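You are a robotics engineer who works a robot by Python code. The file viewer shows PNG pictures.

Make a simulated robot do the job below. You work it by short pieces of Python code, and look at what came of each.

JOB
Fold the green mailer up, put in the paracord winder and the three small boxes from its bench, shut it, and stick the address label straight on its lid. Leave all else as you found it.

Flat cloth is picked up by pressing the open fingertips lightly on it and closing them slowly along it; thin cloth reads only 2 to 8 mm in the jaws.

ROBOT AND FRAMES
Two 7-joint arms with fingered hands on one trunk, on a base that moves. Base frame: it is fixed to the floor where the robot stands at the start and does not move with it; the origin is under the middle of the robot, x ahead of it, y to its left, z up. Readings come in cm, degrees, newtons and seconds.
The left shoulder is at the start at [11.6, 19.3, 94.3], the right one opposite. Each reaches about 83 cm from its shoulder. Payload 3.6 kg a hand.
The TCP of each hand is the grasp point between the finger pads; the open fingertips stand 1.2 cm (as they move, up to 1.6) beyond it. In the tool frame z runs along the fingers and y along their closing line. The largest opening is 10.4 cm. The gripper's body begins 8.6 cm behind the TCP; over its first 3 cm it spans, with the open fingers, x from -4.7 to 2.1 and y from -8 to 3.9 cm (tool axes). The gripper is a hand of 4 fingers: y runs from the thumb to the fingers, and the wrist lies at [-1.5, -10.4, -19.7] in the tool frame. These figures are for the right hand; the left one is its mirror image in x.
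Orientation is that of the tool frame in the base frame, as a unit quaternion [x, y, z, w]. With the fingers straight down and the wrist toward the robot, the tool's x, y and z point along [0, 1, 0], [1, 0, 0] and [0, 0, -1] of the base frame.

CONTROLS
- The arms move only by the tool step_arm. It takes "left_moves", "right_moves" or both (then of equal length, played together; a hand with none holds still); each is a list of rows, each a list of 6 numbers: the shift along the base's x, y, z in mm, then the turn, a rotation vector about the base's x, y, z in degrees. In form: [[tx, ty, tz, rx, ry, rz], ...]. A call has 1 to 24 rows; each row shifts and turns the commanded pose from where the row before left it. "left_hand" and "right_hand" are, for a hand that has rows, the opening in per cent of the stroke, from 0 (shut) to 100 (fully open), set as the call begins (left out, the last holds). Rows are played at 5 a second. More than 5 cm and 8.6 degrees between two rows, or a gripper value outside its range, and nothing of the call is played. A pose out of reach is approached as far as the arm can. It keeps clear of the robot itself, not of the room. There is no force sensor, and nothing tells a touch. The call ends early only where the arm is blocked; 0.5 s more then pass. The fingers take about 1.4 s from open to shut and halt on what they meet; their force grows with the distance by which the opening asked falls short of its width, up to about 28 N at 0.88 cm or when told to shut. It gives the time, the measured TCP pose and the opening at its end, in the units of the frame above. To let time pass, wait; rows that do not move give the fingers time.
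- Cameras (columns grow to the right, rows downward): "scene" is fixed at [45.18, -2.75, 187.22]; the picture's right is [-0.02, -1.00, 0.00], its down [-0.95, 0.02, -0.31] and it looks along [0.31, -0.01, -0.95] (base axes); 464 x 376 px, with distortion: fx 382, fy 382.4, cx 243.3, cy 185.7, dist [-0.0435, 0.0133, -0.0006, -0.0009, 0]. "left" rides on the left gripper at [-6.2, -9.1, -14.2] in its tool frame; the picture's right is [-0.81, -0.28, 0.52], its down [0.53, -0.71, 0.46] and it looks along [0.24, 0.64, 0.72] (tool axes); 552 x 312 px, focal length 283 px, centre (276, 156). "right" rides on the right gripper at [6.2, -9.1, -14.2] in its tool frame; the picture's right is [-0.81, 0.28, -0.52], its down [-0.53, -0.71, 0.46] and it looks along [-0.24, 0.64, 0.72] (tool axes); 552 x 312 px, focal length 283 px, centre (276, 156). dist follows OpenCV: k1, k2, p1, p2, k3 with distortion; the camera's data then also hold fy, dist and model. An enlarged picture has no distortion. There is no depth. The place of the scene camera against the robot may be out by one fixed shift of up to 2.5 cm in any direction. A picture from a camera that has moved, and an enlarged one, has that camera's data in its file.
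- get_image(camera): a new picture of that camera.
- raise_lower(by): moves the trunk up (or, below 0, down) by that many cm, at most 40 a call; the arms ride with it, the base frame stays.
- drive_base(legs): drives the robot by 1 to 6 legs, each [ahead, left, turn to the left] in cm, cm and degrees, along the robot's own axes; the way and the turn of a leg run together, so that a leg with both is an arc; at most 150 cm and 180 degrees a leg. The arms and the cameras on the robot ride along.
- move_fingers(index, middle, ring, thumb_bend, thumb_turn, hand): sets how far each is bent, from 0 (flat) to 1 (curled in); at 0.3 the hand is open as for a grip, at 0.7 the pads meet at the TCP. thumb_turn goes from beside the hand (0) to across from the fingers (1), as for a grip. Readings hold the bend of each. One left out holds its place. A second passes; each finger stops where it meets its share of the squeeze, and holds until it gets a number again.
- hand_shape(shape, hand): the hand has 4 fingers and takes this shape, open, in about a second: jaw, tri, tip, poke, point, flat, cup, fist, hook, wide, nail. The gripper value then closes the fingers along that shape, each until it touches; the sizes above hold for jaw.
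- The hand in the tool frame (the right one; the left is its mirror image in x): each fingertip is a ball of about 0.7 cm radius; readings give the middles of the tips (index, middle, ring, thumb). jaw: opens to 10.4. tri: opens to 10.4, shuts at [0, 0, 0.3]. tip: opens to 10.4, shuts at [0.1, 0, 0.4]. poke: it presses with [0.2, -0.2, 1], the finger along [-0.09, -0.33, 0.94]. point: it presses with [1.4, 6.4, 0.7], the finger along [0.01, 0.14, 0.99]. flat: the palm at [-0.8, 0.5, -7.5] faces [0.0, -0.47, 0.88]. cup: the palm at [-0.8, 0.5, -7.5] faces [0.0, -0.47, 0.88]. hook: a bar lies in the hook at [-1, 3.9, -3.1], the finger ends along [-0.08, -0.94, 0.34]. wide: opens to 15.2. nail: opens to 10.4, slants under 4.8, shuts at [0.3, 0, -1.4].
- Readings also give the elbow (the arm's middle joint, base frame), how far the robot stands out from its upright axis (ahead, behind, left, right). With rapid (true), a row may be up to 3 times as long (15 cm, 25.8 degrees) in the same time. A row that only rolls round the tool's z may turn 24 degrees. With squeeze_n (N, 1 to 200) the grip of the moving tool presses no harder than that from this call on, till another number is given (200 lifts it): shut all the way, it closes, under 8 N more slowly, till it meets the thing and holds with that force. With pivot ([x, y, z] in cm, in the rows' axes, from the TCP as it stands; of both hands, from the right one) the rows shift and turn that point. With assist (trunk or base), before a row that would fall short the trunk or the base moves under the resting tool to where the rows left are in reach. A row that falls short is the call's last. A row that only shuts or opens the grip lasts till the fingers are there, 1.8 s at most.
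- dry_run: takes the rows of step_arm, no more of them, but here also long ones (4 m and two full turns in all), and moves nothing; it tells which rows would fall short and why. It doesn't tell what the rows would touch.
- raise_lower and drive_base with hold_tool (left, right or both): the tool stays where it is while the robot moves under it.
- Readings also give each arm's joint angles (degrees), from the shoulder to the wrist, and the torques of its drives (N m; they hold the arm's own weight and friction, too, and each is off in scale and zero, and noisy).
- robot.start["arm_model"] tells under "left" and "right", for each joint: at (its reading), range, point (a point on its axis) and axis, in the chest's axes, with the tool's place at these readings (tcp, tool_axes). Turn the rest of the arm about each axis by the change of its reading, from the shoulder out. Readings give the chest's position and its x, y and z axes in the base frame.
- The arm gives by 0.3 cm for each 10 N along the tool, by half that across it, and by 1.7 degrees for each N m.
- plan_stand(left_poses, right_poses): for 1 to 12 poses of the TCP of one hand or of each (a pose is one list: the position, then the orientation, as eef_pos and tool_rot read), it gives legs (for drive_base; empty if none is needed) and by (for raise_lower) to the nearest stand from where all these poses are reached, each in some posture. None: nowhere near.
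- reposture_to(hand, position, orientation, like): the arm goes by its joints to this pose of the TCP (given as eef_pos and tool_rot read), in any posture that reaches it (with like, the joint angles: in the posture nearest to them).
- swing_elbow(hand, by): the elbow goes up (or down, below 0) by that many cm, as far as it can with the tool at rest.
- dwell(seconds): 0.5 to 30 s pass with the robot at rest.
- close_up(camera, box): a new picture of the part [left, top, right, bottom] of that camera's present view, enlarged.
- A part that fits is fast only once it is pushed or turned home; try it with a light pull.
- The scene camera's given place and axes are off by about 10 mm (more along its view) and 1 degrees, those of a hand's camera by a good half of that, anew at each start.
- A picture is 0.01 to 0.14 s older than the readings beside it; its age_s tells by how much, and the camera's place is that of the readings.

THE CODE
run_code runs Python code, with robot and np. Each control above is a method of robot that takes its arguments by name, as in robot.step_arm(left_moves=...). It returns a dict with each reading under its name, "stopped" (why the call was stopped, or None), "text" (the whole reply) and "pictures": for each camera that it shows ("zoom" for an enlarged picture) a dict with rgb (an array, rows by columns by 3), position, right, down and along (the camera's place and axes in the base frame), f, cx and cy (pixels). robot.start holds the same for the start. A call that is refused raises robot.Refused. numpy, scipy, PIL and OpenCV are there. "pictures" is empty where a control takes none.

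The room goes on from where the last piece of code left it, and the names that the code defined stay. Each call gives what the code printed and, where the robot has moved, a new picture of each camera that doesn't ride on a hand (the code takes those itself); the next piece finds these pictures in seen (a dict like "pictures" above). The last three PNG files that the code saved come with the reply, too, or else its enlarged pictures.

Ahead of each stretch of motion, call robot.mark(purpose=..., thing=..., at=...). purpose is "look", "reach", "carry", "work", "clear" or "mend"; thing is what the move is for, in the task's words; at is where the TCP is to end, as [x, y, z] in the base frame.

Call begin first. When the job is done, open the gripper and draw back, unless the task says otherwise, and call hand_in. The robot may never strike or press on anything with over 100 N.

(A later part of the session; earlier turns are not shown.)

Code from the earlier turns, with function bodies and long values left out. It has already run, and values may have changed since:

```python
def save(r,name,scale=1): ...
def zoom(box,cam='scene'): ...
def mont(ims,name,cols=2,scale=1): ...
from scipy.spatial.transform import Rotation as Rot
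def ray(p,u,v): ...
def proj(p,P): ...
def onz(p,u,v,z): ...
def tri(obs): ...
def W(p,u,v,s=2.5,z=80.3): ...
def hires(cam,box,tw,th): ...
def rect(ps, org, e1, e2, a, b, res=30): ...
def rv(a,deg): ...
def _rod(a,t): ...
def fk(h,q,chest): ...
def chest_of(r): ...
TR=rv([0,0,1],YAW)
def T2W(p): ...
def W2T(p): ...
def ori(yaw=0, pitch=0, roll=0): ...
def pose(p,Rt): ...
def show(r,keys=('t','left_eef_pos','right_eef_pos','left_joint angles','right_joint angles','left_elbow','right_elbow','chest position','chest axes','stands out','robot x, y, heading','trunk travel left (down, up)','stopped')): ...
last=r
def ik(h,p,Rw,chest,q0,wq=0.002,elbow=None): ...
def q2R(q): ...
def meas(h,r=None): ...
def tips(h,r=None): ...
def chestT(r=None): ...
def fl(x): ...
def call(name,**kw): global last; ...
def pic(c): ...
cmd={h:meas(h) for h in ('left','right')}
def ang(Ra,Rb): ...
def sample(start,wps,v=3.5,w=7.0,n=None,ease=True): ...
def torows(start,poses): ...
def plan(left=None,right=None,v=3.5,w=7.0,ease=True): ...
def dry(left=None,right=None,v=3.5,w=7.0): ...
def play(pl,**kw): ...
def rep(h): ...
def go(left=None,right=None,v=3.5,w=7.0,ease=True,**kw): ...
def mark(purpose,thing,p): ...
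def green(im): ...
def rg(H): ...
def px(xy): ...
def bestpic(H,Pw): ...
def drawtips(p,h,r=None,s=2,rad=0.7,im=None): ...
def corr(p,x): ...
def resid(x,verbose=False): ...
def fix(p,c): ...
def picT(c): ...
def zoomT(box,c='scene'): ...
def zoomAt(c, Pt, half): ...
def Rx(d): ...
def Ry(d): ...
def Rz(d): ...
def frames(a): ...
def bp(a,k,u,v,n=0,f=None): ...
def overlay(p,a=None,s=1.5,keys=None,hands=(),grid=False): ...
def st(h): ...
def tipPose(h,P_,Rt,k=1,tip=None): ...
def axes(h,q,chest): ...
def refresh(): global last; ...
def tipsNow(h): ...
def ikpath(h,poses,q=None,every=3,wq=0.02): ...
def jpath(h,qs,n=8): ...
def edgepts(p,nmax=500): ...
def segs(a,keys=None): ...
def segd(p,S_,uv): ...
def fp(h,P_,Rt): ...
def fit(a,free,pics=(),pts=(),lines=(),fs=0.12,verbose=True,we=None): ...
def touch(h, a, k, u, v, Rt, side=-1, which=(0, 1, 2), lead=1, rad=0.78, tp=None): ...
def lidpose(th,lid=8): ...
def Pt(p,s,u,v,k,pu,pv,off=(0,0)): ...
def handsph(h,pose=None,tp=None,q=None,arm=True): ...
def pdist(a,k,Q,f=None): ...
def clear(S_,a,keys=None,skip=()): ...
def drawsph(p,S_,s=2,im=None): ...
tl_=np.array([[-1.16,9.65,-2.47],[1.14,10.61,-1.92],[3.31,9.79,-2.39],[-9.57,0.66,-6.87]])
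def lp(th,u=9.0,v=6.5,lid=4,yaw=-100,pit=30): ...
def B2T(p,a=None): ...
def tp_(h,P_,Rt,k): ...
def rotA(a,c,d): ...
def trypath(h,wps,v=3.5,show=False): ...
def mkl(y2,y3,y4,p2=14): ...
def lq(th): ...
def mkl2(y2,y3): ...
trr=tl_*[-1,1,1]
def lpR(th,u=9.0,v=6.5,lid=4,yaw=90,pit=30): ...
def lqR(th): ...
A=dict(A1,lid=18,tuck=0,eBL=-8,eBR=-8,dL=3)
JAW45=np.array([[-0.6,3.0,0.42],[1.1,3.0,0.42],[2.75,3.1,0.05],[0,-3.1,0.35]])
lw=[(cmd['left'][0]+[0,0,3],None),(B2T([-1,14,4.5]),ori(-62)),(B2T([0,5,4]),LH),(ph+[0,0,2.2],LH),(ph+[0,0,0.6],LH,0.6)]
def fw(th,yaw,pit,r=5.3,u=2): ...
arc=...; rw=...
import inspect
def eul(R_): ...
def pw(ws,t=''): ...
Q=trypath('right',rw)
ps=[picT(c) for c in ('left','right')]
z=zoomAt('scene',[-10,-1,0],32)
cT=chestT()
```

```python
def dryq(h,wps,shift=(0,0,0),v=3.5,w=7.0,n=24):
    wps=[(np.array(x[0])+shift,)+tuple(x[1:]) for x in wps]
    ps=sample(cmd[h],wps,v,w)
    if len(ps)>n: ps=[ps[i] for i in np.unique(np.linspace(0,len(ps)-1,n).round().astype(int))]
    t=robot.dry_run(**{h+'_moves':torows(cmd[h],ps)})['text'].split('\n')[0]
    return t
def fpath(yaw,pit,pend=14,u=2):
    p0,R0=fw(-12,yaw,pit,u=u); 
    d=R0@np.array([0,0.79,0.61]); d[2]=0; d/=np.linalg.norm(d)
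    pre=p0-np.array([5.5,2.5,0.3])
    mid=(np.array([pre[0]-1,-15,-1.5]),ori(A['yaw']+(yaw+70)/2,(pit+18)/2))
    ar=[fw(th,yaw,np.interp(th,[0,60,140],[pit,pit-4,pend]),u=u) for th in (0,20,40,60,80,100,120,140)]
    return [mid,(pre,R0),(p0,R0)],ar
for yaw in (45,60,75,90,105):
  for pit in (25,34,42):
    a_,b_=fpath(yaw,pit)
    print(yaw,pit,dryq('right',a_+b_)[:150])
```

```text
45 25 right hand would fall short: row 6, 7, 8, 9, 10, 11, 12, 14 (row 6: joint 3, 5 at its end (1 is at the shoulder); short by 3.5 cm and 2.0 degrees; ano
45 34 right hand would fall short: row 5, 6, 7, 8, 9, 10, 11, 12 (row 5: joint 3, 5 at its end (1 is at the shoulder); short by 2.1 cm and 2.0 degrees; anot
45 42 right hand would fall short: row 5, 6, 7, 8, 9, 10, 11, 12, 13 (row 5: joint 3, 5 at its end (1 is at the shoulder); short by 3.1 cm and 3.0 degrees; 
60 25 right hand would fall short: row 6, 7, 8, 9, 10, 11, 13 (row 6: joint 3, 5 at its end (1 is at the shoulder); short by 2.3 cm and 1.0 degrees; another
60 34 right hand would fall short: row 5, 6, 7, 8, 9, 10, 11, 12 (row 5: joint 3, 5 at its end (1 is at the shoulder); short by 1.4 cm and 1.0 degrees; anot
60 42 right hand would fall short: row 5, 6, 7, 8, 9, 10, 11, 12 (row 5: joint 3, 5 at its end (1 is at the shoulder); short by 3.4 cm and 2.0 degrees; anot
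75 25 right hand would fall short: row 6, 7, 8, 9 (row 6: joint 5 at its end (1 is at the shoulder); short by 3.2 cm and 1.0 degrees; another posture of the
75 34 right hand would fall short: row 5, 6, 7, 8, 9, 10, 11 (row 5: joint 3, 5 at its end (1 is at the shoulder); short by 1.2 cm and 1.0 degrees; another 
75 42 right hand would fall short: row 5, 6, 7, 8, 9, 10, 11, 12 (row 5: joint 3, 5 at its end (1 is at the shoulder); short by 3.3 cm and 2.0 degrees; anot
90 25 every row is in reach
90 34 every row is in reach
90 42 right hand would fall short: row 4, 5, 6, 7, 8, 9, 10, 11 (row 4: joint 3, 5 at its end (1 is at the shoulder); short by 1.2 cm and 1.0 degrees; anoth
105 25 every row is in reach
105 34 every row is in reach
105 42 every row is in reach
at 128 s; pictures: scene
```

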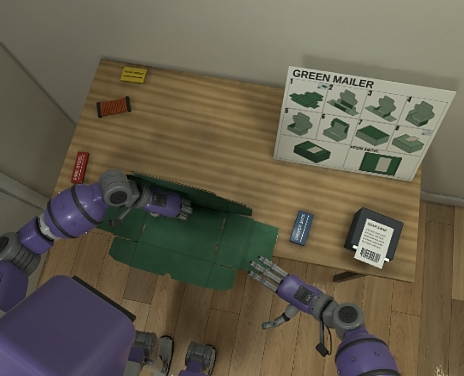

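```python
for sh in ((8,0,0),(14,0,0),(0,0,12),(8,0,12),(0,10,0),(8,10,0),(0,-10,0)):
  for yaw,pit in ((45,34),(60,34),(75,34)):
    a_,b_=fpath(yaw,pit)
    print(sh,yaw,pit,dryq('right',a_+b_,np.array(sh))[:110])
for yaw,pit,u in ((75,34,2),(82,34,0),(82,30,0),(78,30,-2),(90,34,-3)):
    a_,b_=fpath(yaw,pit,u=u); print(yaw,pit,u,dryq('right',a_+b_)[:110])
    for th,w in zip((0,20,40,60,80,100,120,140),b_):
        S_=handsph('right',w,trr,arm=False); print('  ',th,clear(S_,dict(A,F=th),keys=['F','eFR','oR','iR','base'])[:3])
```

```text
(8, 0, 0) 45 34 right hand would fall short: row 4, 5, 6, 7, 8, 9, 10, 11 (row 4: joint 3, 5 at its end (1 is at the shoulder)
(8, 0, 0) 60 34 right hand would fall short: row 4, 5, 6, 7, 8, 9, 10 (row 4: joint 5 at its end (1 is at the shoulder); short
(8, 0, 0) 75 34 every row is in reach
(14, 0, 0) 45 34 right hand would fall short: row 3 (row 3: joint 5 at its end (1 is at the shoulder); short by 1.0 cm and 1.0 
(14, 0, 0) 60 34 every row is in reach
(14, 0, 0) 75 34 every row is in reach
(0, 0, 12) 45 34 right hand would fall short: row 5, 6, 7, 9, 10, 11, 12, 13, 14, 15, 16 (row 5: joint 4 at its end (1 is at th
(0, 0, 12) 60 34 right hand would fall short: row 6, 7, 9, 10, 11, 12, 13, 14, 15 (row 6: joint 4 at its end (1 is at the shoul
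(0, 0, 12) 75 34 right hand would fall short: row 6, 7, 9, 10, 11, 13, 14 (row 6: joint 4 at its end (1 is at the shoulder); sh
(8, 0, 12) 45 34 right hand would fall short: row 5, 6, 14, 16 (row 5: joint 4 at its end (1 is at the shoulder); short by 0.5 
(8, 0, 12) 60 34 right hand would fall short: row 15, 16 (row 15: joint 3, 5 at its end (1 is at the shoulder); short by 1.5 cm
(8, 0, 12) 75 34 every row is in reach
(0, 10, 0) 45 34 right hand would fall short: row 5, 6, 7, 8, 9, 10, 11, 12, 13, 14, 15, 16, 17, 18, 19, 20 (row 5: joint 3, 5 
(0, 10, 0) 60 34 right hand would fall short: row 5, 6, 7, 8, 9, 10, 11, 12, 13 (row 5: joint 3, 5 at its end (1 is at the shou
(0, 10, 0) 75 34 every row is in reach
(8, 10, 0) 45 34 right hand would fall short: row 18, 19 (row 18: joint 5 at its end (1 is at the shoulder); short by 2.8 cm an
(8, 10, 0) 60 34 every row is in reach
(8, 10, 0) 75 34 every row is in reach
(0, -10, 0) 45 34 right hand would fall short: row 5, 6, 7, 8, 9, 10, 11 (row 5: joint 3, 5 at its end (1 is at the shoulder); s
(0, -10, 0) 60 34 right hand would fall short: row 5, 6, 7, 8, 9, 10 (row 5: joint 3, 5 at its end (1 is at the shoulder); short
(0, -10, 0) 75 34 right hand would fall short: row 5, 6, 7, 8, 9 (row 5: joint 3, 5 at its end (1 is at the shoulder); short by 
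75 34 2 right hand would fall short: row 5, 6, 7, 8, 9, 10, 11 (row 5: joint 3, 5 at its end (1 is at the shoulder); s
   0 [(-1.8, 'F', 'palm'), (-1.4, 'eFR', 'palm'), (2.8, 'base', 'f2')]
   20 [(-1.1, 'F', 'palm'), (-0.8, 'eFR', 'palm'), (2.9, 'base', 'f2')]
   40 [(-0.1, 'F', 'palm'), (0.2, 'eFR', 'palm'), (3.2, 'base', 'f2')]
   60 [(0.1, 'F', 'f2'), (1.2, 'eFR', 'palm'), (3.7, 'base', 'f2')]
   80 [(0.1, 'F', 'f2'), (2.1, 'eFR', 'palm'), (4.4, 'base', 'f2')]
   100 [(0.1, 'F', 'f2'), (3.2, 'eFR', 'palm'), (5.1, 'base', 'f2')]
   120 [(0.1, 'F', 'f2'), (4.1, 'eFR', 'palm'), (5.0, 'base', 'f1')]
   140 [(0.2, 'F', 'f2'), (4.1, 'base', 'f1'), (4.8, 'eFR', 'palm')]
82 34 0 right hand would fall short: row 5, 6, 7, 8, 9, 10 (row 5: joint 3, 5 at its end (1 is at the shoulder); short
   0 [(-1.8, 'F', 'palm'), (-1.8, 'eFR', 'palm'), (2.7, 'base', 'f2')]
   20 [(-1.9, 'eFR', 'palm'), (-1.4, 'F', 'palm'), (2.8, 'base', 'f2')]
   40 [(-1.0, 'eFR', 'palm'), (-0.8, 'F', 'palm'), (3.1, 'base', 'f2')]
   60 [(-0.2, 'F', 'palm'), (-0.2, 'eFR', 'palm'), (3.6, 'base', 'f2')]
   80 [(0.1, 'F', 'f2'), (0.5, 'eFR', 'palm'), (4.4, 'base', 'f2')]
   100 [(0.1, 'F', 'f2'), (1.6, 'eFR', 'palm'), (5.1, 'base', 'f2')]
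   120 [(0.1, 'F', 'f2'), (2.7, 'eFR', 'palm'), (5.1, 'base', 'f1')]
   140 [(0.1, 'F', 'f2'), (3.7, 'eFR', 'palm'), (4.1, 'base', 'f1')]
82 30 0 every row is in reach
   0 [(-1.0, 'F', 'palm'), (-1.0, 'eFR', 'palm'), (2.7, 'base', 'f2')]
   20 [(-1.5, 'F', 'palm'), (-1.5, 'eFR', 'palm'), (2.8, 'base', 'f2')]
   40 [(-1.6, 'eFR', 'palm'), (-1.4, 'F', 'palm'), (3.1, 'base', 'f2')]
   60 [(-0.6, 'F', 'palm'), (-0.5, 'eFR', 'palm'), (3.7, 'base', 'f2')]
   80 [(0.1, 'F', 'f2'), (0.6, 'eFR', 'palm'), (4.4, 'base', 'f2')]
   100 [(0.1, 'F', 'f2'), (1.8, 'eFR', 'palm'), (5.1, 'base', 'f2')]
   120 [(0.1, 'F', 'f2'), (2.9, 'eFR', 'palm'), (5.1, 'base', 'f1')]
   140 [(0.1, 'F', 'f2'), (3.7, 'eFR', 'palm'), (4.1, 'base', 'f1')]
78 30 -2 right hand would fall short: row 6, 7, 8, 9, 10 (row 6: joint 3, 5 at its end (1 is at the shoulder); short by
   0 [(-1.0, 'eFR', 'palm'), (-0.9, 'F', 'f2'), (2.7, 'base', 'f2')]
   20 [(-1.8, 'eFR', 'palm'), (-0.9, 'F', 'f2'), (2.9, 'base', 'f2')]
   40 [(-0.9, 'eFR', 'palm'), (-0.5, 'F', 'f2'), (3.2, 'base', 'f2')]
   60 [(0.1, 'F', 'f2'), (0.1, 'eFR', 'palm'), (3.7, 'base', 'f2')]
   80 [(0.1, 'F', 'f2'), (1.2, 'eFR', 'palm'), (4.4, 'base', 'f2')]
   100 [(0.1, 'F', 'f2'), (2.1, 'eFR', 'f2'), (5.1, 'base', 'f2')]
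   120 [(0.1, 'F', 'f2'), (2.9, 'eFR', 'f2'), (5.1, 'base', 'f1')]
   140 [(0.1, 'F', 'f2'), (3.5, 'eFR', 'f2'), (4.1, 'base', 'f1')]
90 34 -3 every row is in reach
   0 [(-1.8, 'eFR', 'palm'), (-1.0, 'F', 'f1'), (1.7, 'oR', 'palm')]
   20 [(-1.7, 'eFR', 'palm'), (-0.9, 'F', 'f2'), (2.2, 'oR', 'palm')]
   40 [(-1.8, 'eFR', 'palm'), (-0.8, 'F', 'f2'), (2.9, 'oR', 'palm')]
   60 [(-1.6, 'eFR', 'palm'), (-0.6, 'F', 'f2'), (3.6, 'base', 'f2')]
   80 [(-0.9, 'eFR', 'palm'), (-0.3, 'F', 'f2'), (4.3, 'base', 'f2')]
   100 [(0.1, 'F', 'f2'), (0.7, 'eFR', 'f2'), (5.1, 'base', 'f2')]
   120 [(0.1, 'F', 'f2'), (2.0, 'eFR', 'f2'), (5.2, 'base', 'f1')]
   140 [(0.1, 'F', 'f2'), (3.0, 'eFR', 'f2'), (4.2, 'base', 'f1')]
at 128 s; pictures: scene
```

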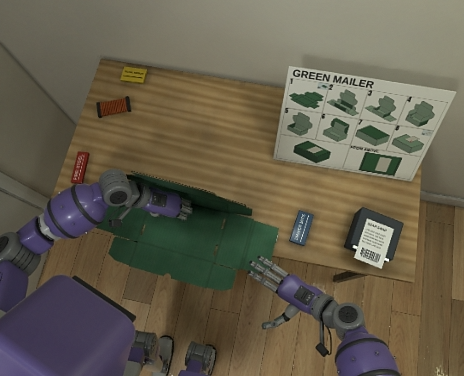

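```python
def earp(h,a,k,th,yaw,pit=0,z=1.4,r=5.4,roll=0):
    # pose for flat fingers pushing ear k at angle th; nearest tip touches at radius r
    tp=trr if h=='right' else tl_
    R_=ori(a['yaw']+yaw,pit,roll); b=dict(a,**{k:th}); o,U,V,N=frames(b)[k]; T_=np.array(tp)[:3]@R_.T
    d=T_@N; wgt=np.exp((d-d.max())/0.35); wgt/=wgt.sum(); c=wgt@T_
    p=o+V*r-c; p=p-N*(0.8+((p+T_)@N-o@N).max())
    p=p+U*(z-(p+T_)[:,2].min())/U[2]
    return p,R_
A2=dict(A,F=82)
eF=[earp('right',A2,'eFR',th,100) for th in (-12,10,35,60,85,110,128,140)]
A3=dict(A2,eFR=80)
eB=[earp('right',A3,'eBR',th,78) for th in (-20,10,35,60,85,110,128,140)]
for k,ee,a in (('eFR',eF,A2),('eBR',eB,A3)):
  for th,w in zip((-12,10,35,60,85,110,128,140),ee):
    S_=handsph('right',w,trr,arm=False); print(k,th,w[0].round(1),clear(S_,dict(a,**{k:th}))[:4])
for sh in ((10,0,0),(12,0,0),(14,0,0),(8,8,0),(10,8,0),(12,8,0)):
  for yaw,pit in ((60,38),(65,42),(55,38)):
    a_,b_=fpath(yaw,pit)
    print(sh,yaw,pit,dryq('right',a_+b_+[(b_[-1][0]+[-8,-6,4],b_[-1][1])]+eF+[(eB[0][0]+[0,-5,0],eB[0][1])]+eB,np.array(sh))[:110])
```

```text
eFR -12 [-28.  -27.   -0.5] [(-0.8, 'eFR', 'f2'), (2.1, 'oR', 'f2'), (3.2, 'sR', 'f2'), (3.5, 'iR', 'f2')]
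eFR 10 [-26.  -27.4  -0.5] [(-0.2, 'eFR', 'f2'), (1.1, 'oR', 'f2'), (2.2, 'sR', 'f2'), (2.5, 'iR', 'f2')]
eFR 35 [-23.6 -27.   -0.5] [(0.1, 'eFR', 'f2'), (0.6, 'oR', 'f1'), (2.4, 'sR', 'f1'), (2.9, 'iR', 'f2')]
eFR 60 [-21.5 -25.8  -0.5] [(0.1, 'eFR', 'f2'), (0.6, 'oR', 'f1'), (2.4, 'base', 'f1'), (2.7, 'sR', 'f0')]
eFR 85 [-18.9 -24.1  -0.5] [(0.1, 'eFR', 'f1'), (0.6, 'oR', 'f1'), (0.9, 'base', 'f1'), (2.9, 'F', 'f0')]
eFR 110 [-17.7 -21.8  -0.5] [(0.1, 'eFR', 'f1'), (0.6, 'base', 'f1'), (1.2, 'oR', 'f0'), (2.9, 'F', 'f0')]
eFR 128 [-17.1 -19.5  -0.5] [(0.1, 'eFR', 'f0'), (0.6, 'base', 'f1'), (2.2, 'oR', 'f0'), (3.3, 'F', 'f0')]
eFR 140 [-17.2 -18.3  -0.5] [(0.1, 'eFR', 'f0'), (0.6, 'base', 'f1'), (2.9, 'oR', 'f0'), (3.2, 'F', 'f0')]
eBR -12 [ -7.3 -27.5  -0.5] [(-0.2, 'eBR', 'f0'), (2.7, 'oR', 'f0'), (3.7, 'sR', 'f0'), (3.9, 'iR', 'f0')]
eBR 10 [-10.1 -28.   -0.5] [(-0.1, 'eBR', 'f0'), (1.2, 'oR', 'f0'), (2.1, 'sR', 'f0'), (2.5, 'iR', 'f0')]
eBR 35 [-12.4 -27.3  -0.5] [(0.1, 'eBR', 'f0'), (0.7, 'oR', 'f1'), (2.4, 'sR', 'f0'), (2.8, 'iR', 'f0')]
eBR 60 [-14.3 -25.7  -0.5] [(0.1, 'eBR', 'f0'), (0.6, 'oR', 'f1'), (2.4, 'base', 'f1'), (2.9, 'B', 'f1')]
eBR 85 [-16.7 -23.7  -0.5] [(0.1, 'eBR', 'f1'), (0.6, 'oR', 'f1'), (0.9, 'base', 'f1'), (0.9, 'eFR', 'f0')]
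eBR 110 [-17.8 -21.2  -0.5] [(-0.5, 'eFR', 'f0'), (0.1, 'eBR', 'f1'), (0.6, 'base', 'f1'), (1.1, 'oR', 'f2')]
eBR 128 [-17.9 -19.   -0.5] [(-0.4, 'eFR', 'f0'), (0.1, 'eBR', 'f2'), (0.6, 'base', 'f1'), (2.3, 'oR', 'f2')]
eBR 140 [-17.6 -17.8  -0.5] [(-0.4, 'eFR', 'f0'), (0.1, 'eBR', 'f2'), (0.6, 'base', 'f1'), (2.9, 'F', 'thumb')]
(10, 0, 0) 60 38 right hand would fall short: row 2, 3, 4, 5, 6, 11, 12, 13, 20, 21 (row 2: joint 5 at its end (1 is at the sho
(10, 0, 0) 65 42 right hand would fall short: row 2, 3, 4, 12, 13, 20, 21 (row 2: joint 5 at its end (1 is at the shoulder); sh
(10, 0, 0) 55 38 right hand would fall short: row 2, 3, 4, 5, 6, 7, 8, 9, 11, 12, 13, 14, 20, 21 (row 2: joint 5 at its end (1 
(12, 0, 0) 60 38 right hand would fall short: row 12, 19, 20, 21 (row 12: joint 3, 5 at its end (1 is at the shoulder); short b
(12, 0, 0) 65 42 right hand would fall short: row 19, 20, 21 (row 19: the arm is stretched; short by 1.6 cm and 2.0 degrees; an
(12, 0, 0) 55 38 right hand would fall short: row 2, 3, 4, 5, 11, 12, 13, 19, 20, 21 (row 2: joint 5 at its end (1 is at the sh
(14, 0, 0) 60 38 right hand would fall short: row 18, 19, 20, 21, 22 (row 18: the arm is stretched; short by 1.6 cm and 2.0 deg
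(14, 0, 0) 65 42 right hand would fall short: row 18, 19, 20, 21, 22 (row 18: the arm is stretched; short by 1.4 cm and 2.0 deg
(14, 0, 0) 55 38 right hand would fall short: row 11, 12, 19, 20, 21, 22 (row 11: joint 3, 5 at its end (1 is at the shoulder);
(8, 8, 0) 60 38 right hand would fall short: row 12, 13, 14, 15 (row 12: joint 3, 5 at its end (1 is at the shoulder); short b
(8, 8, 0) 65 42 right hand would fall short: row 13, 14 (row 13: joint 3, 5 at its end (1 is at the shoulder); short by 1.0 cm
(8, 8, 0) 55 38 right hand would fall short: row 12, 13, 14, 15 (row 12: joint 3, 5 at its end (1 is at the shoulder); short b
(10, 8, 0) 60 38 right hand would fall short: row 20, 21 (row 20: the arm is stretched; short by 1.7 cm and 2.0 degrees; anothe
(10, 8, 0) 65 42 right hand would fall short: row 20, 21 (row 20: the arm is stretched; short by 1.7 cm and 2.0 degrees; anothe
(10, 8, 0) 55 38 right hand would fall short: row 12, 13, 14, 15, 20, 21 (row 12: joint 3, 5 at its end (1 is at the shoulder);
(12, 8, 0) 60 38 right hand would fall short: row 20, 21 (row 20: the arm is stretched; short by 5.3 cm and 6.0 degrees; anothe
(12, 8, 0) 65 42 right hand would fall short: row 20, 21 (row 20: the arm is stretched; short by 5.2 cm and 6.0 degrees; anothe
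(12, 8, 0) 55 38 right hand would fall short: row 20, 21 (row 20: the arm is stretched; short by 4.8 cm and 5.0 degrees; anothe
at 128 s; pictures: scene
```

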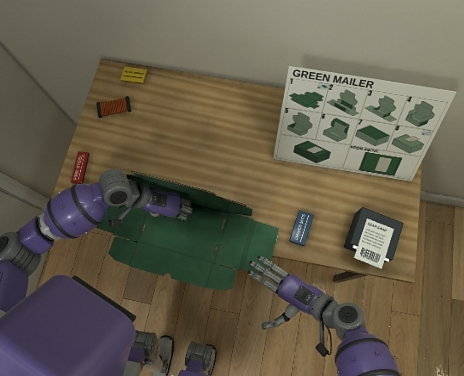

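```python
def jpath(h,q0,q1,a,tp,n=12,keys=None,pr=True):
    cT=chestT(); out=[]
    for t in np.linspace(0,1,n):
        q=np.array(q0)*(1-t)+np.array(q1)*t; p,R_,J=fk(h,q,cT); S_=handsph(h,(p,R_),tp,q=q); c=clear(S_,a,keys)[0]
        out.append(c[0])
        if pr: print(round(t,2),p.round(1),'tip',(p+R_@np.array(tp[1])).round(1),'thumb',(p+R_@np.array(tp[3])).round(0),'elbow',J[3].round(),c)
    return min(out)
cT=chestT()
for yaw in (50,62):
    p0,R0=fw(-12,yaw,42); pre=p0-np.array([6,2.5,0.3])
    for seed in ([52,57,-107,110,69,43,-42],[20,45,-60,108,120,15,-110]):
        q1,e,a=ik('right',pre,R0,cT,np.array(seed,float),wq=0.02); print(yaw,pre.round(1),q1.round(),e,a)
        jpath('right',last['right_joint angles'],q1,A,trr,8)
        q=q1
        for th in (-12,30,60,90,120,140):
            w=fw(th,yaw,np.interp(th,[0,140],[42,36])); q,e,a=ik('right',w[0],w[1],cT,q,wq=0.02); print('   ',th,q.round(),round(e,1))
print(last['chest position'],last['stands out'] if 'stands out' in last else '', W2T(last['chest position']))
```

```text
50 [-38.7  -4.8 -10.9] [  44.   53. -103.  110.   79.   50.  -53.] 0.018447360696333067 0.06189543656488279
0.0 [-27.  -30.9   3.9] tip [-22.1 -22.7   9.1] thumb [-36. -28.  11.] elbow [-54. -51.  37.] (8.3, 'iR', 'f1')
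0.14 [-28.3 -30.4  -3.3] tip [-22.4 -22.1   0.6] thumb [-37. -26.   4.] elbow [-53. -51.  34.] (-0.2, 'iR', 'f1')
0.29 [-29.6 -28.9  -9.1] tip [-23.2 -20.7  -6. ] thumb [-38. -24.  -2.] elbow [-52. -50.  31.] (1.4, 'iR', 'f2')
0.43 [-30.8 -26.2 -13.3] tip [-24.1 -18.3 -10.2] thumb [-39. -20.  -7.] elbow [-51. -49.  27.] (4.7, 'iR', 'palm')
0.57 [-32.1 -22.2 -15.8] tip [-25.3 -14.6 -11.9] thumb [-41. -16. -10.] elbow [-51. -48.  24.] (6.4, 'eFR', 'palm')
0.71 [-33.6 -16.9 -16.3] tip [-27.1 -10.  -11.2] thumb [-42. -11. -11.] elbow [-50. -47.  21.] (6.2, 'eFR', 'palm')
0.86 [-35.7 -10.9 -14.7] tip [-29.6  -5.   -7.9] thumb [-45.  -6.  -9.] elbow [-50. -45.  18.] (5.8, 'F', 'f2')
1.0 [-38.7  -4.8 -11. ] tip [-33.3  -0.9  -2.4] thumb [-48.  -1.  -5.] elbow [-50. -43.  16.] (2.9, 'F', 'f2')
    -12 [ 49.  50. -99. 108.  86.  44. -54.] 0.0
    30 [ 50.  54. -98. 119.  95.  42. -64.] 0.0
    60 [ 52.  57. -97. 124. 102.  40. -70.] 0.0
    90 [ 56.  58. -96. 127. 111.  37. -75.] 0.0
    120 [ 61.  58. -95. 126. 118.  34. -76.] 0.0
    140 [ 63.  57. -94. 123. 120.  32. -76.] 0.0
50 [-38.7  -4.8 -10.9] [ 27.  54. -82. 110.  71.  40. -51.] 0.11991848014014125 0.3885942044265187
0.0 [-27.  -30.9   3.9] tip [-22.1 -22.7   9.1] thumb [-36. -28.  11.] elbow [-54. -51.  37.] (8.3, 'iR', 'f1')
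0.14 [-28.4 -30.2  -3. ] tip [-22.8 -21.8   0.9] thumb [-37. -26.   4.] elbow [-53. -51.  34.] (0.1, 'iR', 'f1')
0.29 [-29.8 -28.6  -8.6] tip [-23.7 -20.2  -5.4] thumb [-38. -24.  -2.] elbow [-52. -50.  31.] (1.2, 'iR', 'f2')
0.43 [-31.1 -25.8 -12.7] tip [-24.8 -17.6  -9.5] thumb [-40. -21.  -6.] elbow [-52. -49.  27.] (4.5, 'iR', 'palm')
0.57 [-32.4 -21.8 -15.2] tip [-26.  -14.  -11.3] thumb [-41. -16.  -9.] elbow [-52. -48.  24.] (5.8, 'eFR', 'palm')
0.71 [-34.  -16.6 -15.9] tip [-27.7  -9.5 -10.6] thumb [-43. -11. -10.] elbow [-53. -47.  21.] (5.9, 'eFR', 'palm')
0.86 [-36.  -10.7 -14.5] tip [-30.1  -4.8  -7.6] thumb [-45.  -6.  -9.] elbow [-54. -45.  18.] (5.6, 'F', 'f2')
1.0 [-38.6  -4.7 -10.9] tip [-33.2  -0.7  -2.4] thumb [-48.  -1.  -5.] elbow [-55. -43.  15.] (2.9, 'F', 'f2')
    -12 [ 33.  49. -79. 108.  77.  33. -52.] 0.0
    30 [ 32.  54. -76. 119.  89.  30. -64.] 0.0
    60 [ 34.  56. -76. 124. 100.  29. -74.] 0.0
    90 [ 39.  58. -76. 127. 112.  28. -81.] 0.0
    120 [ 45.  58. -77. 126. 121.  26. -85.] 0.0
    140 [ 48.  56. -77. 123. 124.  24. -85.] 0.0
62 [-37.7  -5.8 -11. ] [  54.   57. -108.  107.   66.   42.  -37.] 0.009172245994362754 0.02759926805745982
0.0 [-27.  -30.9   3.9] tip [-22.1 -22.7   9.1] thumb [-36. -28.  11.] elbow [-54. -51.  37.] (8.3, 'iR', 'f1')
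0.14 [-28.3 -30.9  -3. ] tip [-22.4 -22.6   0.7] thumb [-37. -27.   4.] elbow [-53. -51.  34.] (-0.1, 'iR', 'f1')
0.29 [-29.3 -30.   -8.6] tip [-22.8 -21.8  -5.7] thumb [-37. -25.  -2.] elbow [-52. -50.  31.] (1.0, 'iR', 'f2')
0.43 [-30.  -27.7 -12.6] tip [-23.3 -19.7  -9.7] thumb [-38. -22.  -6.] elbow [-51. -50.  28.] (3.5, 'iR', 'palm')
0.57 [-30.6 -24.  -15. ] tip [-24.1 -16.1 -11.4] thumb [-39. -18.  -9.] elbow [-50. -49.  26.] (6.1, 'eFR', 'palm')
0.71 [-31.7 -18.7 -15.6] tip [-25.6 -11.2 -10.6] thumb [-41. -14. -10.] elbow [-49. -47.  23.] (5.1, 'eFR', 'palm')
0.86 [-33.9 -12.3 -14.3] tip [-28.6  -5.8  -7.5] thumb [-44.  -9.  -9.] elbow [-48. -46.  20.] (4.7, 'eFR', 'palm')
1.0 [-37.7  -5.8 -11. ] tip [-33.3  -0.8  -2.4] thumb [-48.  -4.  -5.] elbow [-48. -44.  18.] (2.7, 'F', 'f2')
    -12 [  59.   52. -104.  105.   70.   36.  -35.] 0.0
    30 [  59.   58. -102.  115.   77.   31.  -43.] 0.0
    60 [  61.   61. -100.  120.   84.   27.  -48.] 0.0
    90 [ 64.  62. -97. 123.  92.  22. -52.] 0.0
    120 [ 67.  62. -96. 121.  95.  18. -51.] 0.0
    140 [ 69.  60. -95. 117.  94.  16. -47.] 0.0
62 [-37.7  -5.8 -11. ] [  -6.   37.  -25.  108.  140.  -28. -133.] 0.08604136205025861 0.2342556592664576
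0.0 [-27.  -30.9   3.9] tip [-22.1 -22.7   9.1] thumb [-36. -28.  11.] elbow [-54. -51.  37.] (8.3, 'iR', 'f1')
0.14 [-27.7 -25.8   0.4] tip [-23.8 -17.5   6.2] thumb [-37. -25.   7.] elbow [-53. -50.  33.] (5.4, 'eFR', 'f1')
0.29 [-29.  -20.7  -2.5] tip [-25.7 -12.7   4. ] thumb [-39. -21.   4.] elbow [-52. -50.  28.] (3.2, 'eFR', 'f1')
0.43 [-30.6 -16.   -4.8] tip [-27.7  -8.5   2.4] thumb [-41. -17.   1.] elbow [-53. -48.  24.] (1.6, 'F', 'f0')
0.57 [-32.3 -12.   -6.5] tip [-29.4  -5.1   1.3] thumb [-43. -13.  -1.] elbow [-55. -46.  20.] (-0.0, 'eFR', 'palm')
0.71 [-34.   -8.8  -7.9] tip [-30.9  -2.6   0.4] thumb [-44.  -9.  -2.] elbow [-58. -44.  16.] (-0.5, 'F', 'f2')
0.86 [-35.7  -6.7  -9.3] tip [-32.   -1.1  -0.8] thumb [-46.  -6.  -4.] elbow [-63. -41.  14.] (0.5, 'F', 'f2')
1.0 [-37.7  -5.8 -10.9] tip [-33.2  -0.7  -2.4] thumb [-48.  -4.  -5.] elbow [-67. -37.  13.] (2.6, 'F', 'f2')
    -12 [   7.   37.  -32.  105.  136.  -23. -125.] 0.0
    30 [   8.   44.  -35.  115.  135.  -14. -119.] 0.0
    60 [  13.   50.  -40.  120.  135.   -8. -113.] 0.0
    90 [  23.   55.  -48.  123.  137.   -2. -108.] 0.0
    120 [  35.   58.  -57.  121.  139.    0. -104.] 0.0
    140 [  41.   57.  -60.  117.  139.   -1. -102.] 0.0
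[27.63, 24.29, 117.12] [55.5, 26.0, 40.9, 58.2] [-56.89  -0.13  36.92]
at 128 s; pictures: none, as the robot has not moved
```

```python
p0,R0=fw(-12,62,42); pre=p0-np.array([9.0,3.5,0.3])
q1,e,a=ik('right',pre,R0,cT,np.array([-10,37,-22,112,135,-30,-130.]),wq=0.02); print(pre,q1.round(),e,a)
jpath('right',last['right_joint angles'],q1,A,trr,12)
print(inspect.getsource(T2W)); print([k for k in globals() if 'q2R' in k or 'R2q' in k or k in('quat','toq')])
```

```text
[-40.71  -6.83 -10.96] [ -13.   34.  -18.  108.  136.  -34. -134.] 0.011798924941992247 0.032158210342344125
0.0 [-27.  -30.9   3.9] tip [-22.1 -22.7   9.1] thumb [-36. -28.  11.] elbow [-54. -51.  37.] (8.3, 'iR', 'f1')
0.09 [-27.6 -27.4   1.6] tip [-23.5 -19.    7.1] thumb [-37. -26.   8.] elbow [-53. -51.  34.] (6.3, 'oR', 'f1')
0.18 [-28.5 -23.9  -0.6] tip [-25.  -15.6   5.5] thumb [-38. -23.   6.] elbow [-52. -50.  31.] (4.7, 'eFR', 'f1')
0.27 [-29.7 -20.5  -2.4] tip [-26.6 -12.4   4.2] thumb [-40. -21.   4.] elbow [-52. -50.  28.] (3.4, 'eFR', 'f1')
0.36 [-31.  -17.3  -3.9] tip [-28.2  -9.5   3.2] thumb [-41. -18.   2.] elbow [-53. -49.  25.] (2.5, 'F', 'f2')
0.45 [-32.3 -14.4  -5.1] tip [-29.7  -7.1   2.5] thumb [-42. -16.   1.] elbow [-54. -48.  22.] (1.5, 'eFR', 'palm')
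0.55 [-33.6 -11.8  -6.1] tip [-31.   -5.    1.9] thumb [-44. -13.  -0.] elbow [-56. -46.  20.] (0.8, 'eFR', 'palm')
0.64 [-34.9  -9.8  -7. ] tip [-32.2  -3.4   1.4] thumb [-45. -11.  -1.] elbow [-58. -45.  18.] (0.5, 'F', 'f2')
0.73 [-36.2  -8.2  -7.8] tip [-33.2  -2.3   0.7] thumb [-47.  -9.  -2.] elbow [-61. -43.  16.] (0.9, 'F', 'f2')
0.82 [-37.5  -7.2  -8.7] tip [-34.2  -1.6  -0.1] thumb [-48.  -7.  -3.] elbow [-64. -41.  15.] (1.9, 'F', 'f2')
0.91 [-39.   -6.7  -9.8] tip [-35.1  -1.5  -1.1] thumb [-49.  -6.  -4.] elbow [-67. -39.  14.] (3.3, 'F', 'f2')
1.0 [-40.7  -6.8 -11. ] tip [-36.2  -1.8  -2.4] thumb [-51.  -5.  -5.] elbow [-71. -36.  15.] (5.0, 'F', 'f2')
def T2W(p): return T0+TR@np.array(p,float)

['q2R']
at 128 s; pictures: none, as the robot has not moved
```

```python
mark('reach','green mailer: front wall',p0)
r=call('swing_elbow',hand='right',by=-20); rep('right'); print(W2T(last['right_elbow'])); rep('left')
for yaw,pit in ((62,42),(68,42),(58,38)):
    a_,b_=fpath(yaw,pit,pend=24)
    print(yaw,pit,dryq('right',a_+b_)[:200]); Q=trypath('right',a_+b_)
```

```text
right t 130.8 at [-27.15 -30.8    3.85] err [ 0.2   0.09 -0.13] rot err [0.2 0.1 0.2] w 11.56 q [149.4, 101.8, -148.0, 110.2, 137.2, -45.9, -89.7]
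[-57.99 -49.92  31.44]
left t 130.8 at [-12.64   2.58   1.22] err [ 0.09 -0.1   0.62] rot err [-0.3 -0.3  0.1] w 4.62 q [77.2, 31.0, -57.7, 91.9, 77.6, -67.3, -38.5]
62 42 right hand would fall short: row 5, 6, 7, 8, 9, 10, 11, 12 (row 5: joint 3, 5 at its end (1 is at the shoulder); short by 3.2 cm and 2.0 degrees; another posture of the arm reaches the last pose; with
right n 17 maxerr 14.4 at 9 maxstep [110.  48. 107.  34.  15.  16.  26.] min [   7.   43. -147.  104.  137.  -43. -150.] max [146. 104. -40. 140. 164.  15. -90.] end [  80.   63. -100.  126.  164.   15. -110.]
68 42 right hand would fall short: row 5, 6, 7, 8, 9, 10, 11, 12 (row 5: joint 3, 5 at its end (1 is at the shoulder); short by 3.3 cm and 2.0 degrees; another posture of the arm reaches the last pose; with
right n 17 maxerr 11.1 at 8 maxstep [108.  41. 104.  31.  15.  16.  21.] min [  10.   45. -147.  102.  137.  -43. -148.] max [146. 103. -43. 138. 164.   7. -90.] end [  88.   62. -107.  122.  164.    7. -109.]
58 38 right hand would fall short: row 5, 6, 7, 8, 9, 10, 11, 12 (row 5: joint 3, 5 at its end (1 is at the shoulder); short by 2.3 cm and 2.0 degrees; another posture of the arm reaches the last pose; with
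right n 17 maxerr 10.8 at 8 maxstep [39. 43.  9. 26. 74. 57. 72.] min [  76.   47. -147.  110.   90.  -43. -128.] max [ 145.  105. -129.  141.  164.   55.  -50.] end [ 104.   55. -131.  128.  138.   31.  -75.]
at 131 s; pictures: scene
```

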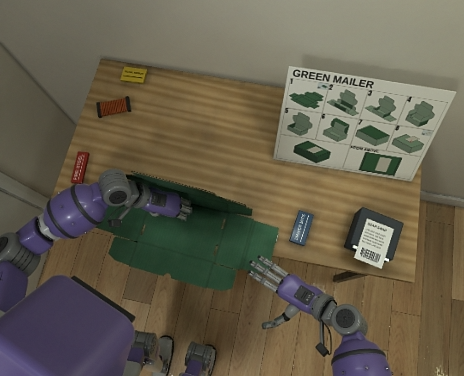

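```python
cT=chestT()
for tgt,yaw,pit in (((-38.5,-7,-11),62,42),((-39,-14,-11),62,40),((-38,-22,-9),62,36),((-37,-28,-6),62,32)):
  for seed in ([-10,37,-22,112,135,-30,-130.],[20,50,-50,112,120,10,-110.],[54,57,-108,107,66,42,-37]):
    R0=ori(A['yaw']+yaw,pit)
    q1,e,a=ik('right',np.array(tgt,float),R0,cT,np.array(seed,float),wq=0.02)
    print(tgt,q1.round(),round(e,1),round(a,1),'min clear',jpath('right',last['right_joint angles'],q1,A,trr,14,pr=False))
q1,e,a=ik('right',np.array((-39,-14,-11.)),ori(A['yaw']+62,40),cT,np.array([-10,37,-22,112,135,-30,-130.]),wq=0.02)
jpath('right',last['right_joint angles'],q1,A,trr,12)
```

```text
(-38.5, -7, -11) [  -9.   35.  -19.  107.  136.  -33. -131.] 0.0 0.0 min clear 0.2
(-38.5, -7, -11) [  -8.   37.  -22.  107.  140.  -31. -134.] 0.1 0.2 min clear 0.5
(-38.5, -7, -11) [  53.   58. -109.  107.   64.   44.  -36.] 0.0 0.0 min clear -0.6
(-39, -14, -11) [ -14.   40.  -11.  105.  141.  -40. -131.] 0.0 0.0 min clear 0.4
(-39, -14, -11) [ -13.   43.  -13.  105.  145.  -38. -134.] 0.1 0.2 min clear 0.5
(-39, -14, -11) [  56.   66. -113.  105.   55.   48.  -25.] 0.0 0.1 min clear 0.3
(-38, -22, -9) [ -20.   49.    0.  104.  145.  -44. -127.] 0.0 0.0 min clear -0.1
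(-38, -22, -9) [ -19.   50.   -1.  104.  147.  -43. -128.] 0.1 0.1 min clear -0.2
(-38, -22, -9) [  61.   78. -113.  104.   44.   48.  -10.] 0.1 0.1 min clear 0.3
(-37, -28, -6) [ -26.   54.   13.  105.  145.  -48. -120.] 0.1 0.0 min clear 1.8
(-37, -28, -6) [ -26.   53.   13.  105.  144.  -48. -119.] 0.1 0.1 min clear 1.8
(-37, -28, -6) [  60.   88. -105.  105.   32.   47.    6.] 0.1 0.2 min clear 0.7
0.0 [-27.1 -30.9   3.9] tip [-22.3 -22.7   9. ] thumb [-37. -28.  11.] elbow [-58. -50.  31.] (8.3, 'iR', 'f1')
0.09 [-27.1 -31.5   3.4] tip [-23.2 -22.4   7.8] thumb [-37. -29.  10.] elbow [-56. -51.  34.] (7.0, 'iR', 'f1')
0.18 [-26.9 -30.2   2.4] tip [-24.  -20.6   6.4] thumb [-37. -29.   9.] elbow [-53. -51.  35.] (5.7, 'iR', 'f1')
0.27 [-26.8 -27.3   0.9] tip [-25.2 -17.4   5. ] thumb [-37. -27.   7.] elbow [-50. -50.  34.] (4.3, 'eFR', 'f1')
0.36 [-27.2 -23.1  -0.8] tip [-26.7 -13.4   3.9] thumb [-37. -25.   5.] elbow [-48. -50.  32.] (3.1, 'eFR', 'f1')
0.45 [-28.3 -18.4  -2.4] tip [-28.5  -9.1   3.2] thumb [-38. -21.   3.] elbow [-47. -49.  28.] (2.4, 'F', 'f0')
0.55 [-29.7 -13.8  -3.6] tip [-30.1  -5.3   3. ] thumb [-40. -17.   2.] elbow [-47. -47.  25.] (2.2, 'F', 'f1')
0.64 [-31.2 -10.1  -4.5] tip [-31.3  -2.4   3.1] thumb [-41. -14.   0.] elbow [-49. -46.  21.] (1.9, 'eFR', 'thumb')
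0.73 [-32.5  -7.9  -5.3] tip [-31.9  -1.    3.1] thumb [-43. -11.  -1.] elbow [-53. -44.  17.] (0.9, 'eFR', 'palm')
0.82 [-33.8  -7.6  -6.5] tip [-32.1  -1.5   2.3] thumb [-44. -10.  -2.] elbow [-57. -43.  15.] (0.8, 'eFR', 'palm')
0.91 [-35.7  -9.6  -8.5] tip [-32.6  -4.1   0.3] thumb [-46. -10.  -3.] elbow [-63. -41.  15.] (0.2, 'F', 'f2')
1.0 [-39. -14. -11.] tip [-34.4  -8.7  -2.7] thumb [-49. -12.  -5.] elbow [-69. -39.  16.] (3.2, 'F', 'f2')
at 131 s; pictures: none, as the robot has not moved
```

```python
res=[]
for tgt in ((-39,-10,-4),(-40,-12,-5),(-41,-12,-7),(-40,-8,-6),(-39,-10,-2)):
  for yaw,pit in ((62,40),(70,36),(62,30)):
    R0=ori(A['yaw']+yaw,pit)
    q1,e,a=ik('right',np.array(tgt,float),R0,cT,np.array([-10,37,-22,112,135,-30,-130.]),wq=0.02)
    print(tgt,yaw,pit,q1.round(),round(e,1),round(a,1),'min clear',jpath('right',last['right_joint angles'],q1,A,trr,14,pr=False))
```

```text
(-39, -10, -4) 62 40 [ -19.   47.  -12.  123.  137.  -25. -124.] 0.0 0.0 min clear 3.7
(-39, -10, -4) 70 36 [ -12.   57.  -19.  124.  135.  -23. -117.] 0.0 0.1 min clear 3.0
(-39, -10, -4) 62 30 [ -12.   62.  -25.  131.  139.   -5. -119.] 0.1 0.2 min clear 2.4
(-40, -12, -5) 62 40 [ -23.   45.   -7.  120.  139.  -31. -127.] 0.0 0.0 min clear 3.8
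(-40, -12, -5) 70 36 [ -17.   55.  -13.  121.  137.  -28. -121.] 0.0 0.0 min clear 3.0
(-40, -12, -5) 62 30 [ -20.   58.  -16.  128.  137.  -12. -120.] 0.0 0.1 min clear 2.5
(-41, -12, -7) 62 40 [ -22.   42.   -8.  116.  139.  -34. -130.] 0.0 0.0 min clear 3.2
(-41, -12, -7) 70 36 [ -16.   52.  -14.  118.  136.  -31. -124.] 0.0 0.0 min clear 2.3
(-41, -12, -7) 62 30 [ -20.   54.  -16.  124.  136.  -15. -122.] 0.0 0.1 min clear 1.7
(-40, -8, -6) 62 40 [ -17.   43.  -16.  120.  135.  -25. -126.] 0.0 0.0 min clear 2.6
(-40, -8, -6) 70 36 [  -9.   53.  -25.  122.  132.  -22. -119.] 0.0 0.1 min clear 1.6
(-40, -8, -6) 62 30 [  -8.   58.  -32.  128.  137.   -3. -122.] 0.1 0.2 min clear 1.2
(-39, -10, -2) 62 40 [ -22.   49.  -10.  128.  138.  -23. -122.] 0.0 0.1 min clear 4.2
(-39, -10, -2) 70 36 [ -14.   60.  -17.  128.  137.  -20. -116.] 0.0 0.1 min clear 3.7
(-39, -10, -2) 62 30 [ -14.   65.  -23.  135.  141.   -2. -119.] 0.1 0.2 min clear 3.4
at 131 s; pictures: none, as the robot has not moved
```

```python
def repost(h,p,R_,like=None):
    kw=dict(hand=h,position=fl(T2W(p)),orientation=[float(x) for x in Rot.from_matrix(TR@R_).as_quat()])
    if like is not None: kw['like']=[float(x) for x in like]
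    r=call('reposture_to',**kw); cmd[h]=(np.array(p,float),R_); rep(h); return r
mark('reach','green mailer: front wall',p0)
r=repost('right',(-39,-10,-4),ori(A['yaw']+62,40),[-19,47,-12,123,137,-25,-124]); print(r['text'][:300])
rep('left')
for yaw,pit,pe in ((62,42,24),(62,42,36),(68,42,30)):
    a_,b_=fpath(yaw,pit,pend=pe)
    print(yaw,pit,dryq('right',a_[1:]+b_)[:200]); Q=trypath('right',a_[1:]+b_)
ps=[picT(c) for c in ('left','right')]
z=zoomAt('scene',[-18,-1,0],32)
mont([overlay(z,A,1.5,hands=['left','right']),overlay(picT('scene'),None,1.5),overlay(ps[0],A,1.5),overlay(ps[1],A,1.5)],'a.png')
```

```text
right t 136.4 at [-39.    -9.98  -4.11] err [ 0.    0.02 -0.11] rot err [-0.2 -0.4  0.2] w 11.56 q [-20.4, 43.9, -8.9, 123.8, 131.6, -27.5, -119.1]
t: 136.4
left_eef_pos: [71.54, 17.3, 81.45]
left_tool_rot: [0.998, -0.056, 0.004, 0.001]
left_width: 4.72
left_shape: jaw
left_bend: [0.53, 0.52, 0.52, 0.51, 1.0]
left_fingertips: [[-0.6, 3.02, 0.4], [1.14, 3.07, 0.32], [2.75, 3.11, -0.01], [0.06, -3.04, 0.23]]
left_joint angles: [77.4, 30.9, -57.5,
left t 136.4 at [-12.51   2.55   1.25] err [ 0.22 -0.12  0.65] rot err [-0.  -0.5  0. ] w 4.72 q [77.4, 30.9, -57.5, 92.2, 77.3, -67.8, -38.3]
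62 42 every row is in reach
right n 10 maxerr 0.2 at 7 maxstep [29. 12. 29.  9. 21. 16. 11.] min [ -17.   31. -101.  105.  118.  -33. -123.] max [ 81.  64. -11. 128. 164.  16. -95.] end [  81.   63. -101.  126.  164.   16. -110.]
62 42 every row is in reach
right n 10 maxerr 0.1 at 7 maxstep [14. 12. 12.  9.  3. 13. 11.] min [ -17.   31.  -60.  105.  117.  -33. -123.] max [ 41.  58. -11. 123. 130.   0. -86.] end [ 41.  57. -60. 117. 124.  -1. -86.]
68 42 every row is in reach
right n 10 maxerr 0.2 at 7 maxstep [ 9.  9.  6.  9. 15.  8. 22.] min [ -16.   34.  -40.  102.   84.  -37. -120.] max [ 32.  54. -12. 122. 130. -16. -49.] end [ 32.  52. -40. 118.  84. -23. -49.]
at 136 s; pictures: scene, a.png
```

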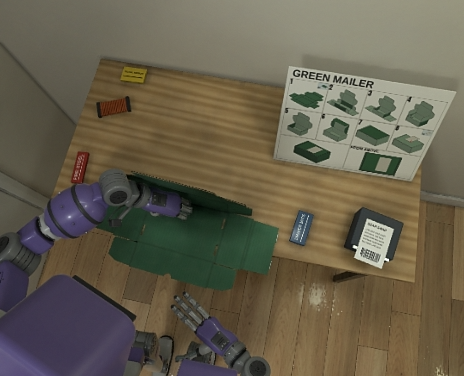

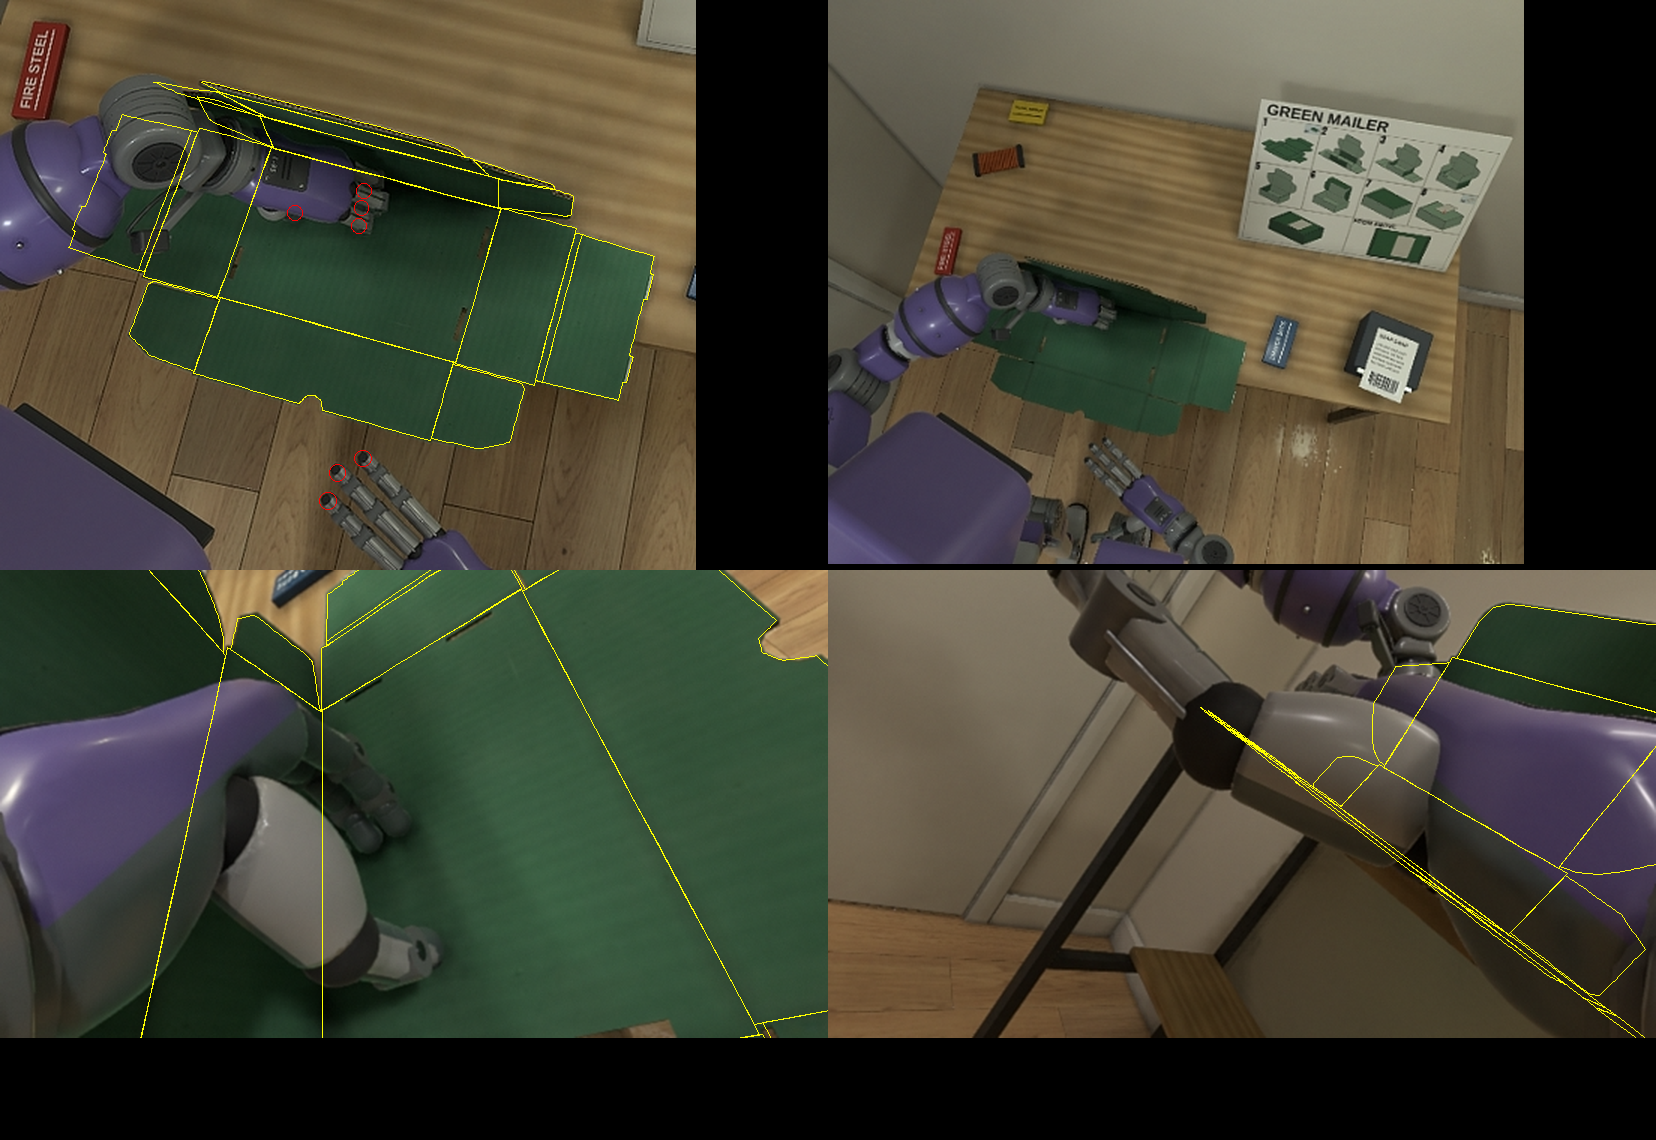

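```python
yaw,pit=68,42
p0,R0=fw(-12,yaw,pit)
ar=[fw(th,yaw,np.interp(th,[0,50,140],[43,41,30]))+(1.4,) for th in (0,15,30,45,60,75,90,105,120,135)]
wps=[(p0-np.array([5.0,2.5,-0.5]),R0,3.0),(p0,R0,2.5)]+ar
print(dryq('right',wps))
for th,w in zip((0,15,30,45,60,75,90,105,120,135),ar):
    print(th,clear(handsph('right',w[:2],trr,arm=False),dict(A,F=th))[:2])
print(clear(handsph('left'),dict(A,F=143),keys=['F','eFL']))
mark('work','green mailer: front wall up',ar[-1][0])
r=go(right=wps); st('right'); rep('left')
ps=[picT(c) for c in ('left','right')]
z=zoomAt('scene',[-18,-1,0],24)
A['F']=135
mont([overlay(z,A,1.5,hands=['left','right']),overlay(z,None,1.5),overlay(ps[0],A,1.5),overlay(ps[1],A,1.5)],'a.png')
```

```text
every row is in reach
0 [(-0.3, 'F', 'f1'), (0.7, 'eFR', 'palm')]
15 [(0.1, 'F', 'f2'), (1.2, 'eFR', 'palm')]
30 [(0.1, 'F', 'f2'), (2.0, 'eFR', 'palm')]
45 [(0.1, 'F', 'f2'), (2.8, 'eFR', 'palm')]
60 [(0.1, 'F', 'f2'), (3.3, 'eFR', 'palm')]
75 [(0.1, 'F', 'f2'), (3.5, 'eFR', 'palm')]
90 [(0.1, 'F', 'f2'), (3.7, 'eFR', 'palm')]
105 [(0.1, 'F', 'f2'), (3.8, 'eFR', 'palm')]
120 [(0.1, 'F', 'f2'), (3.7, 'eFR', 'palm')]
135 [(0.1, 'F', 'f2'), (3.5, 'eFR', 'palm')]
[(2.1, 'F', 'thumb'), (3.4, 'eFL', 'thumb')]
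right t 140.3 at [-24.51  -5.56  -1.17] err [0.05 0.11 0.7 ] rot err [ 1.3 -0.6 -1. ] w 11.56 q [55.3, 62.0, -71.7, 119.8, 91.1, -3.4, -46.7]
right bend [0.0, 0.0, 0.0, 0.39, 0.1] tips [[1.19, 9.62, -2.52], [-1.11, 10.66, -1.99], [-2.66, 9.83, -2.46], [9.55, 0.67, -6.85]] tq [3.19, 6.43, 1.98, 3.87, 0.08, -1.91, -0.08] 
 tipsT [[-22.49, 1.06, 6.07], [-19.91, 1.06, 6.17], [-18.96, -0.49, 6.13], [-34.41, -3.97, 4.99]]
left t 140.3 at [-12.54   2.45   1.37] err [ 0.19 -0.22  0.77] rot err [-0.  -0.6  0.1] w 4.84 q [77.5, 30.8, -57.5, 92.2, 77.1, -67.7, -38.1]
at 140 s; pictures: scene, a.png
```

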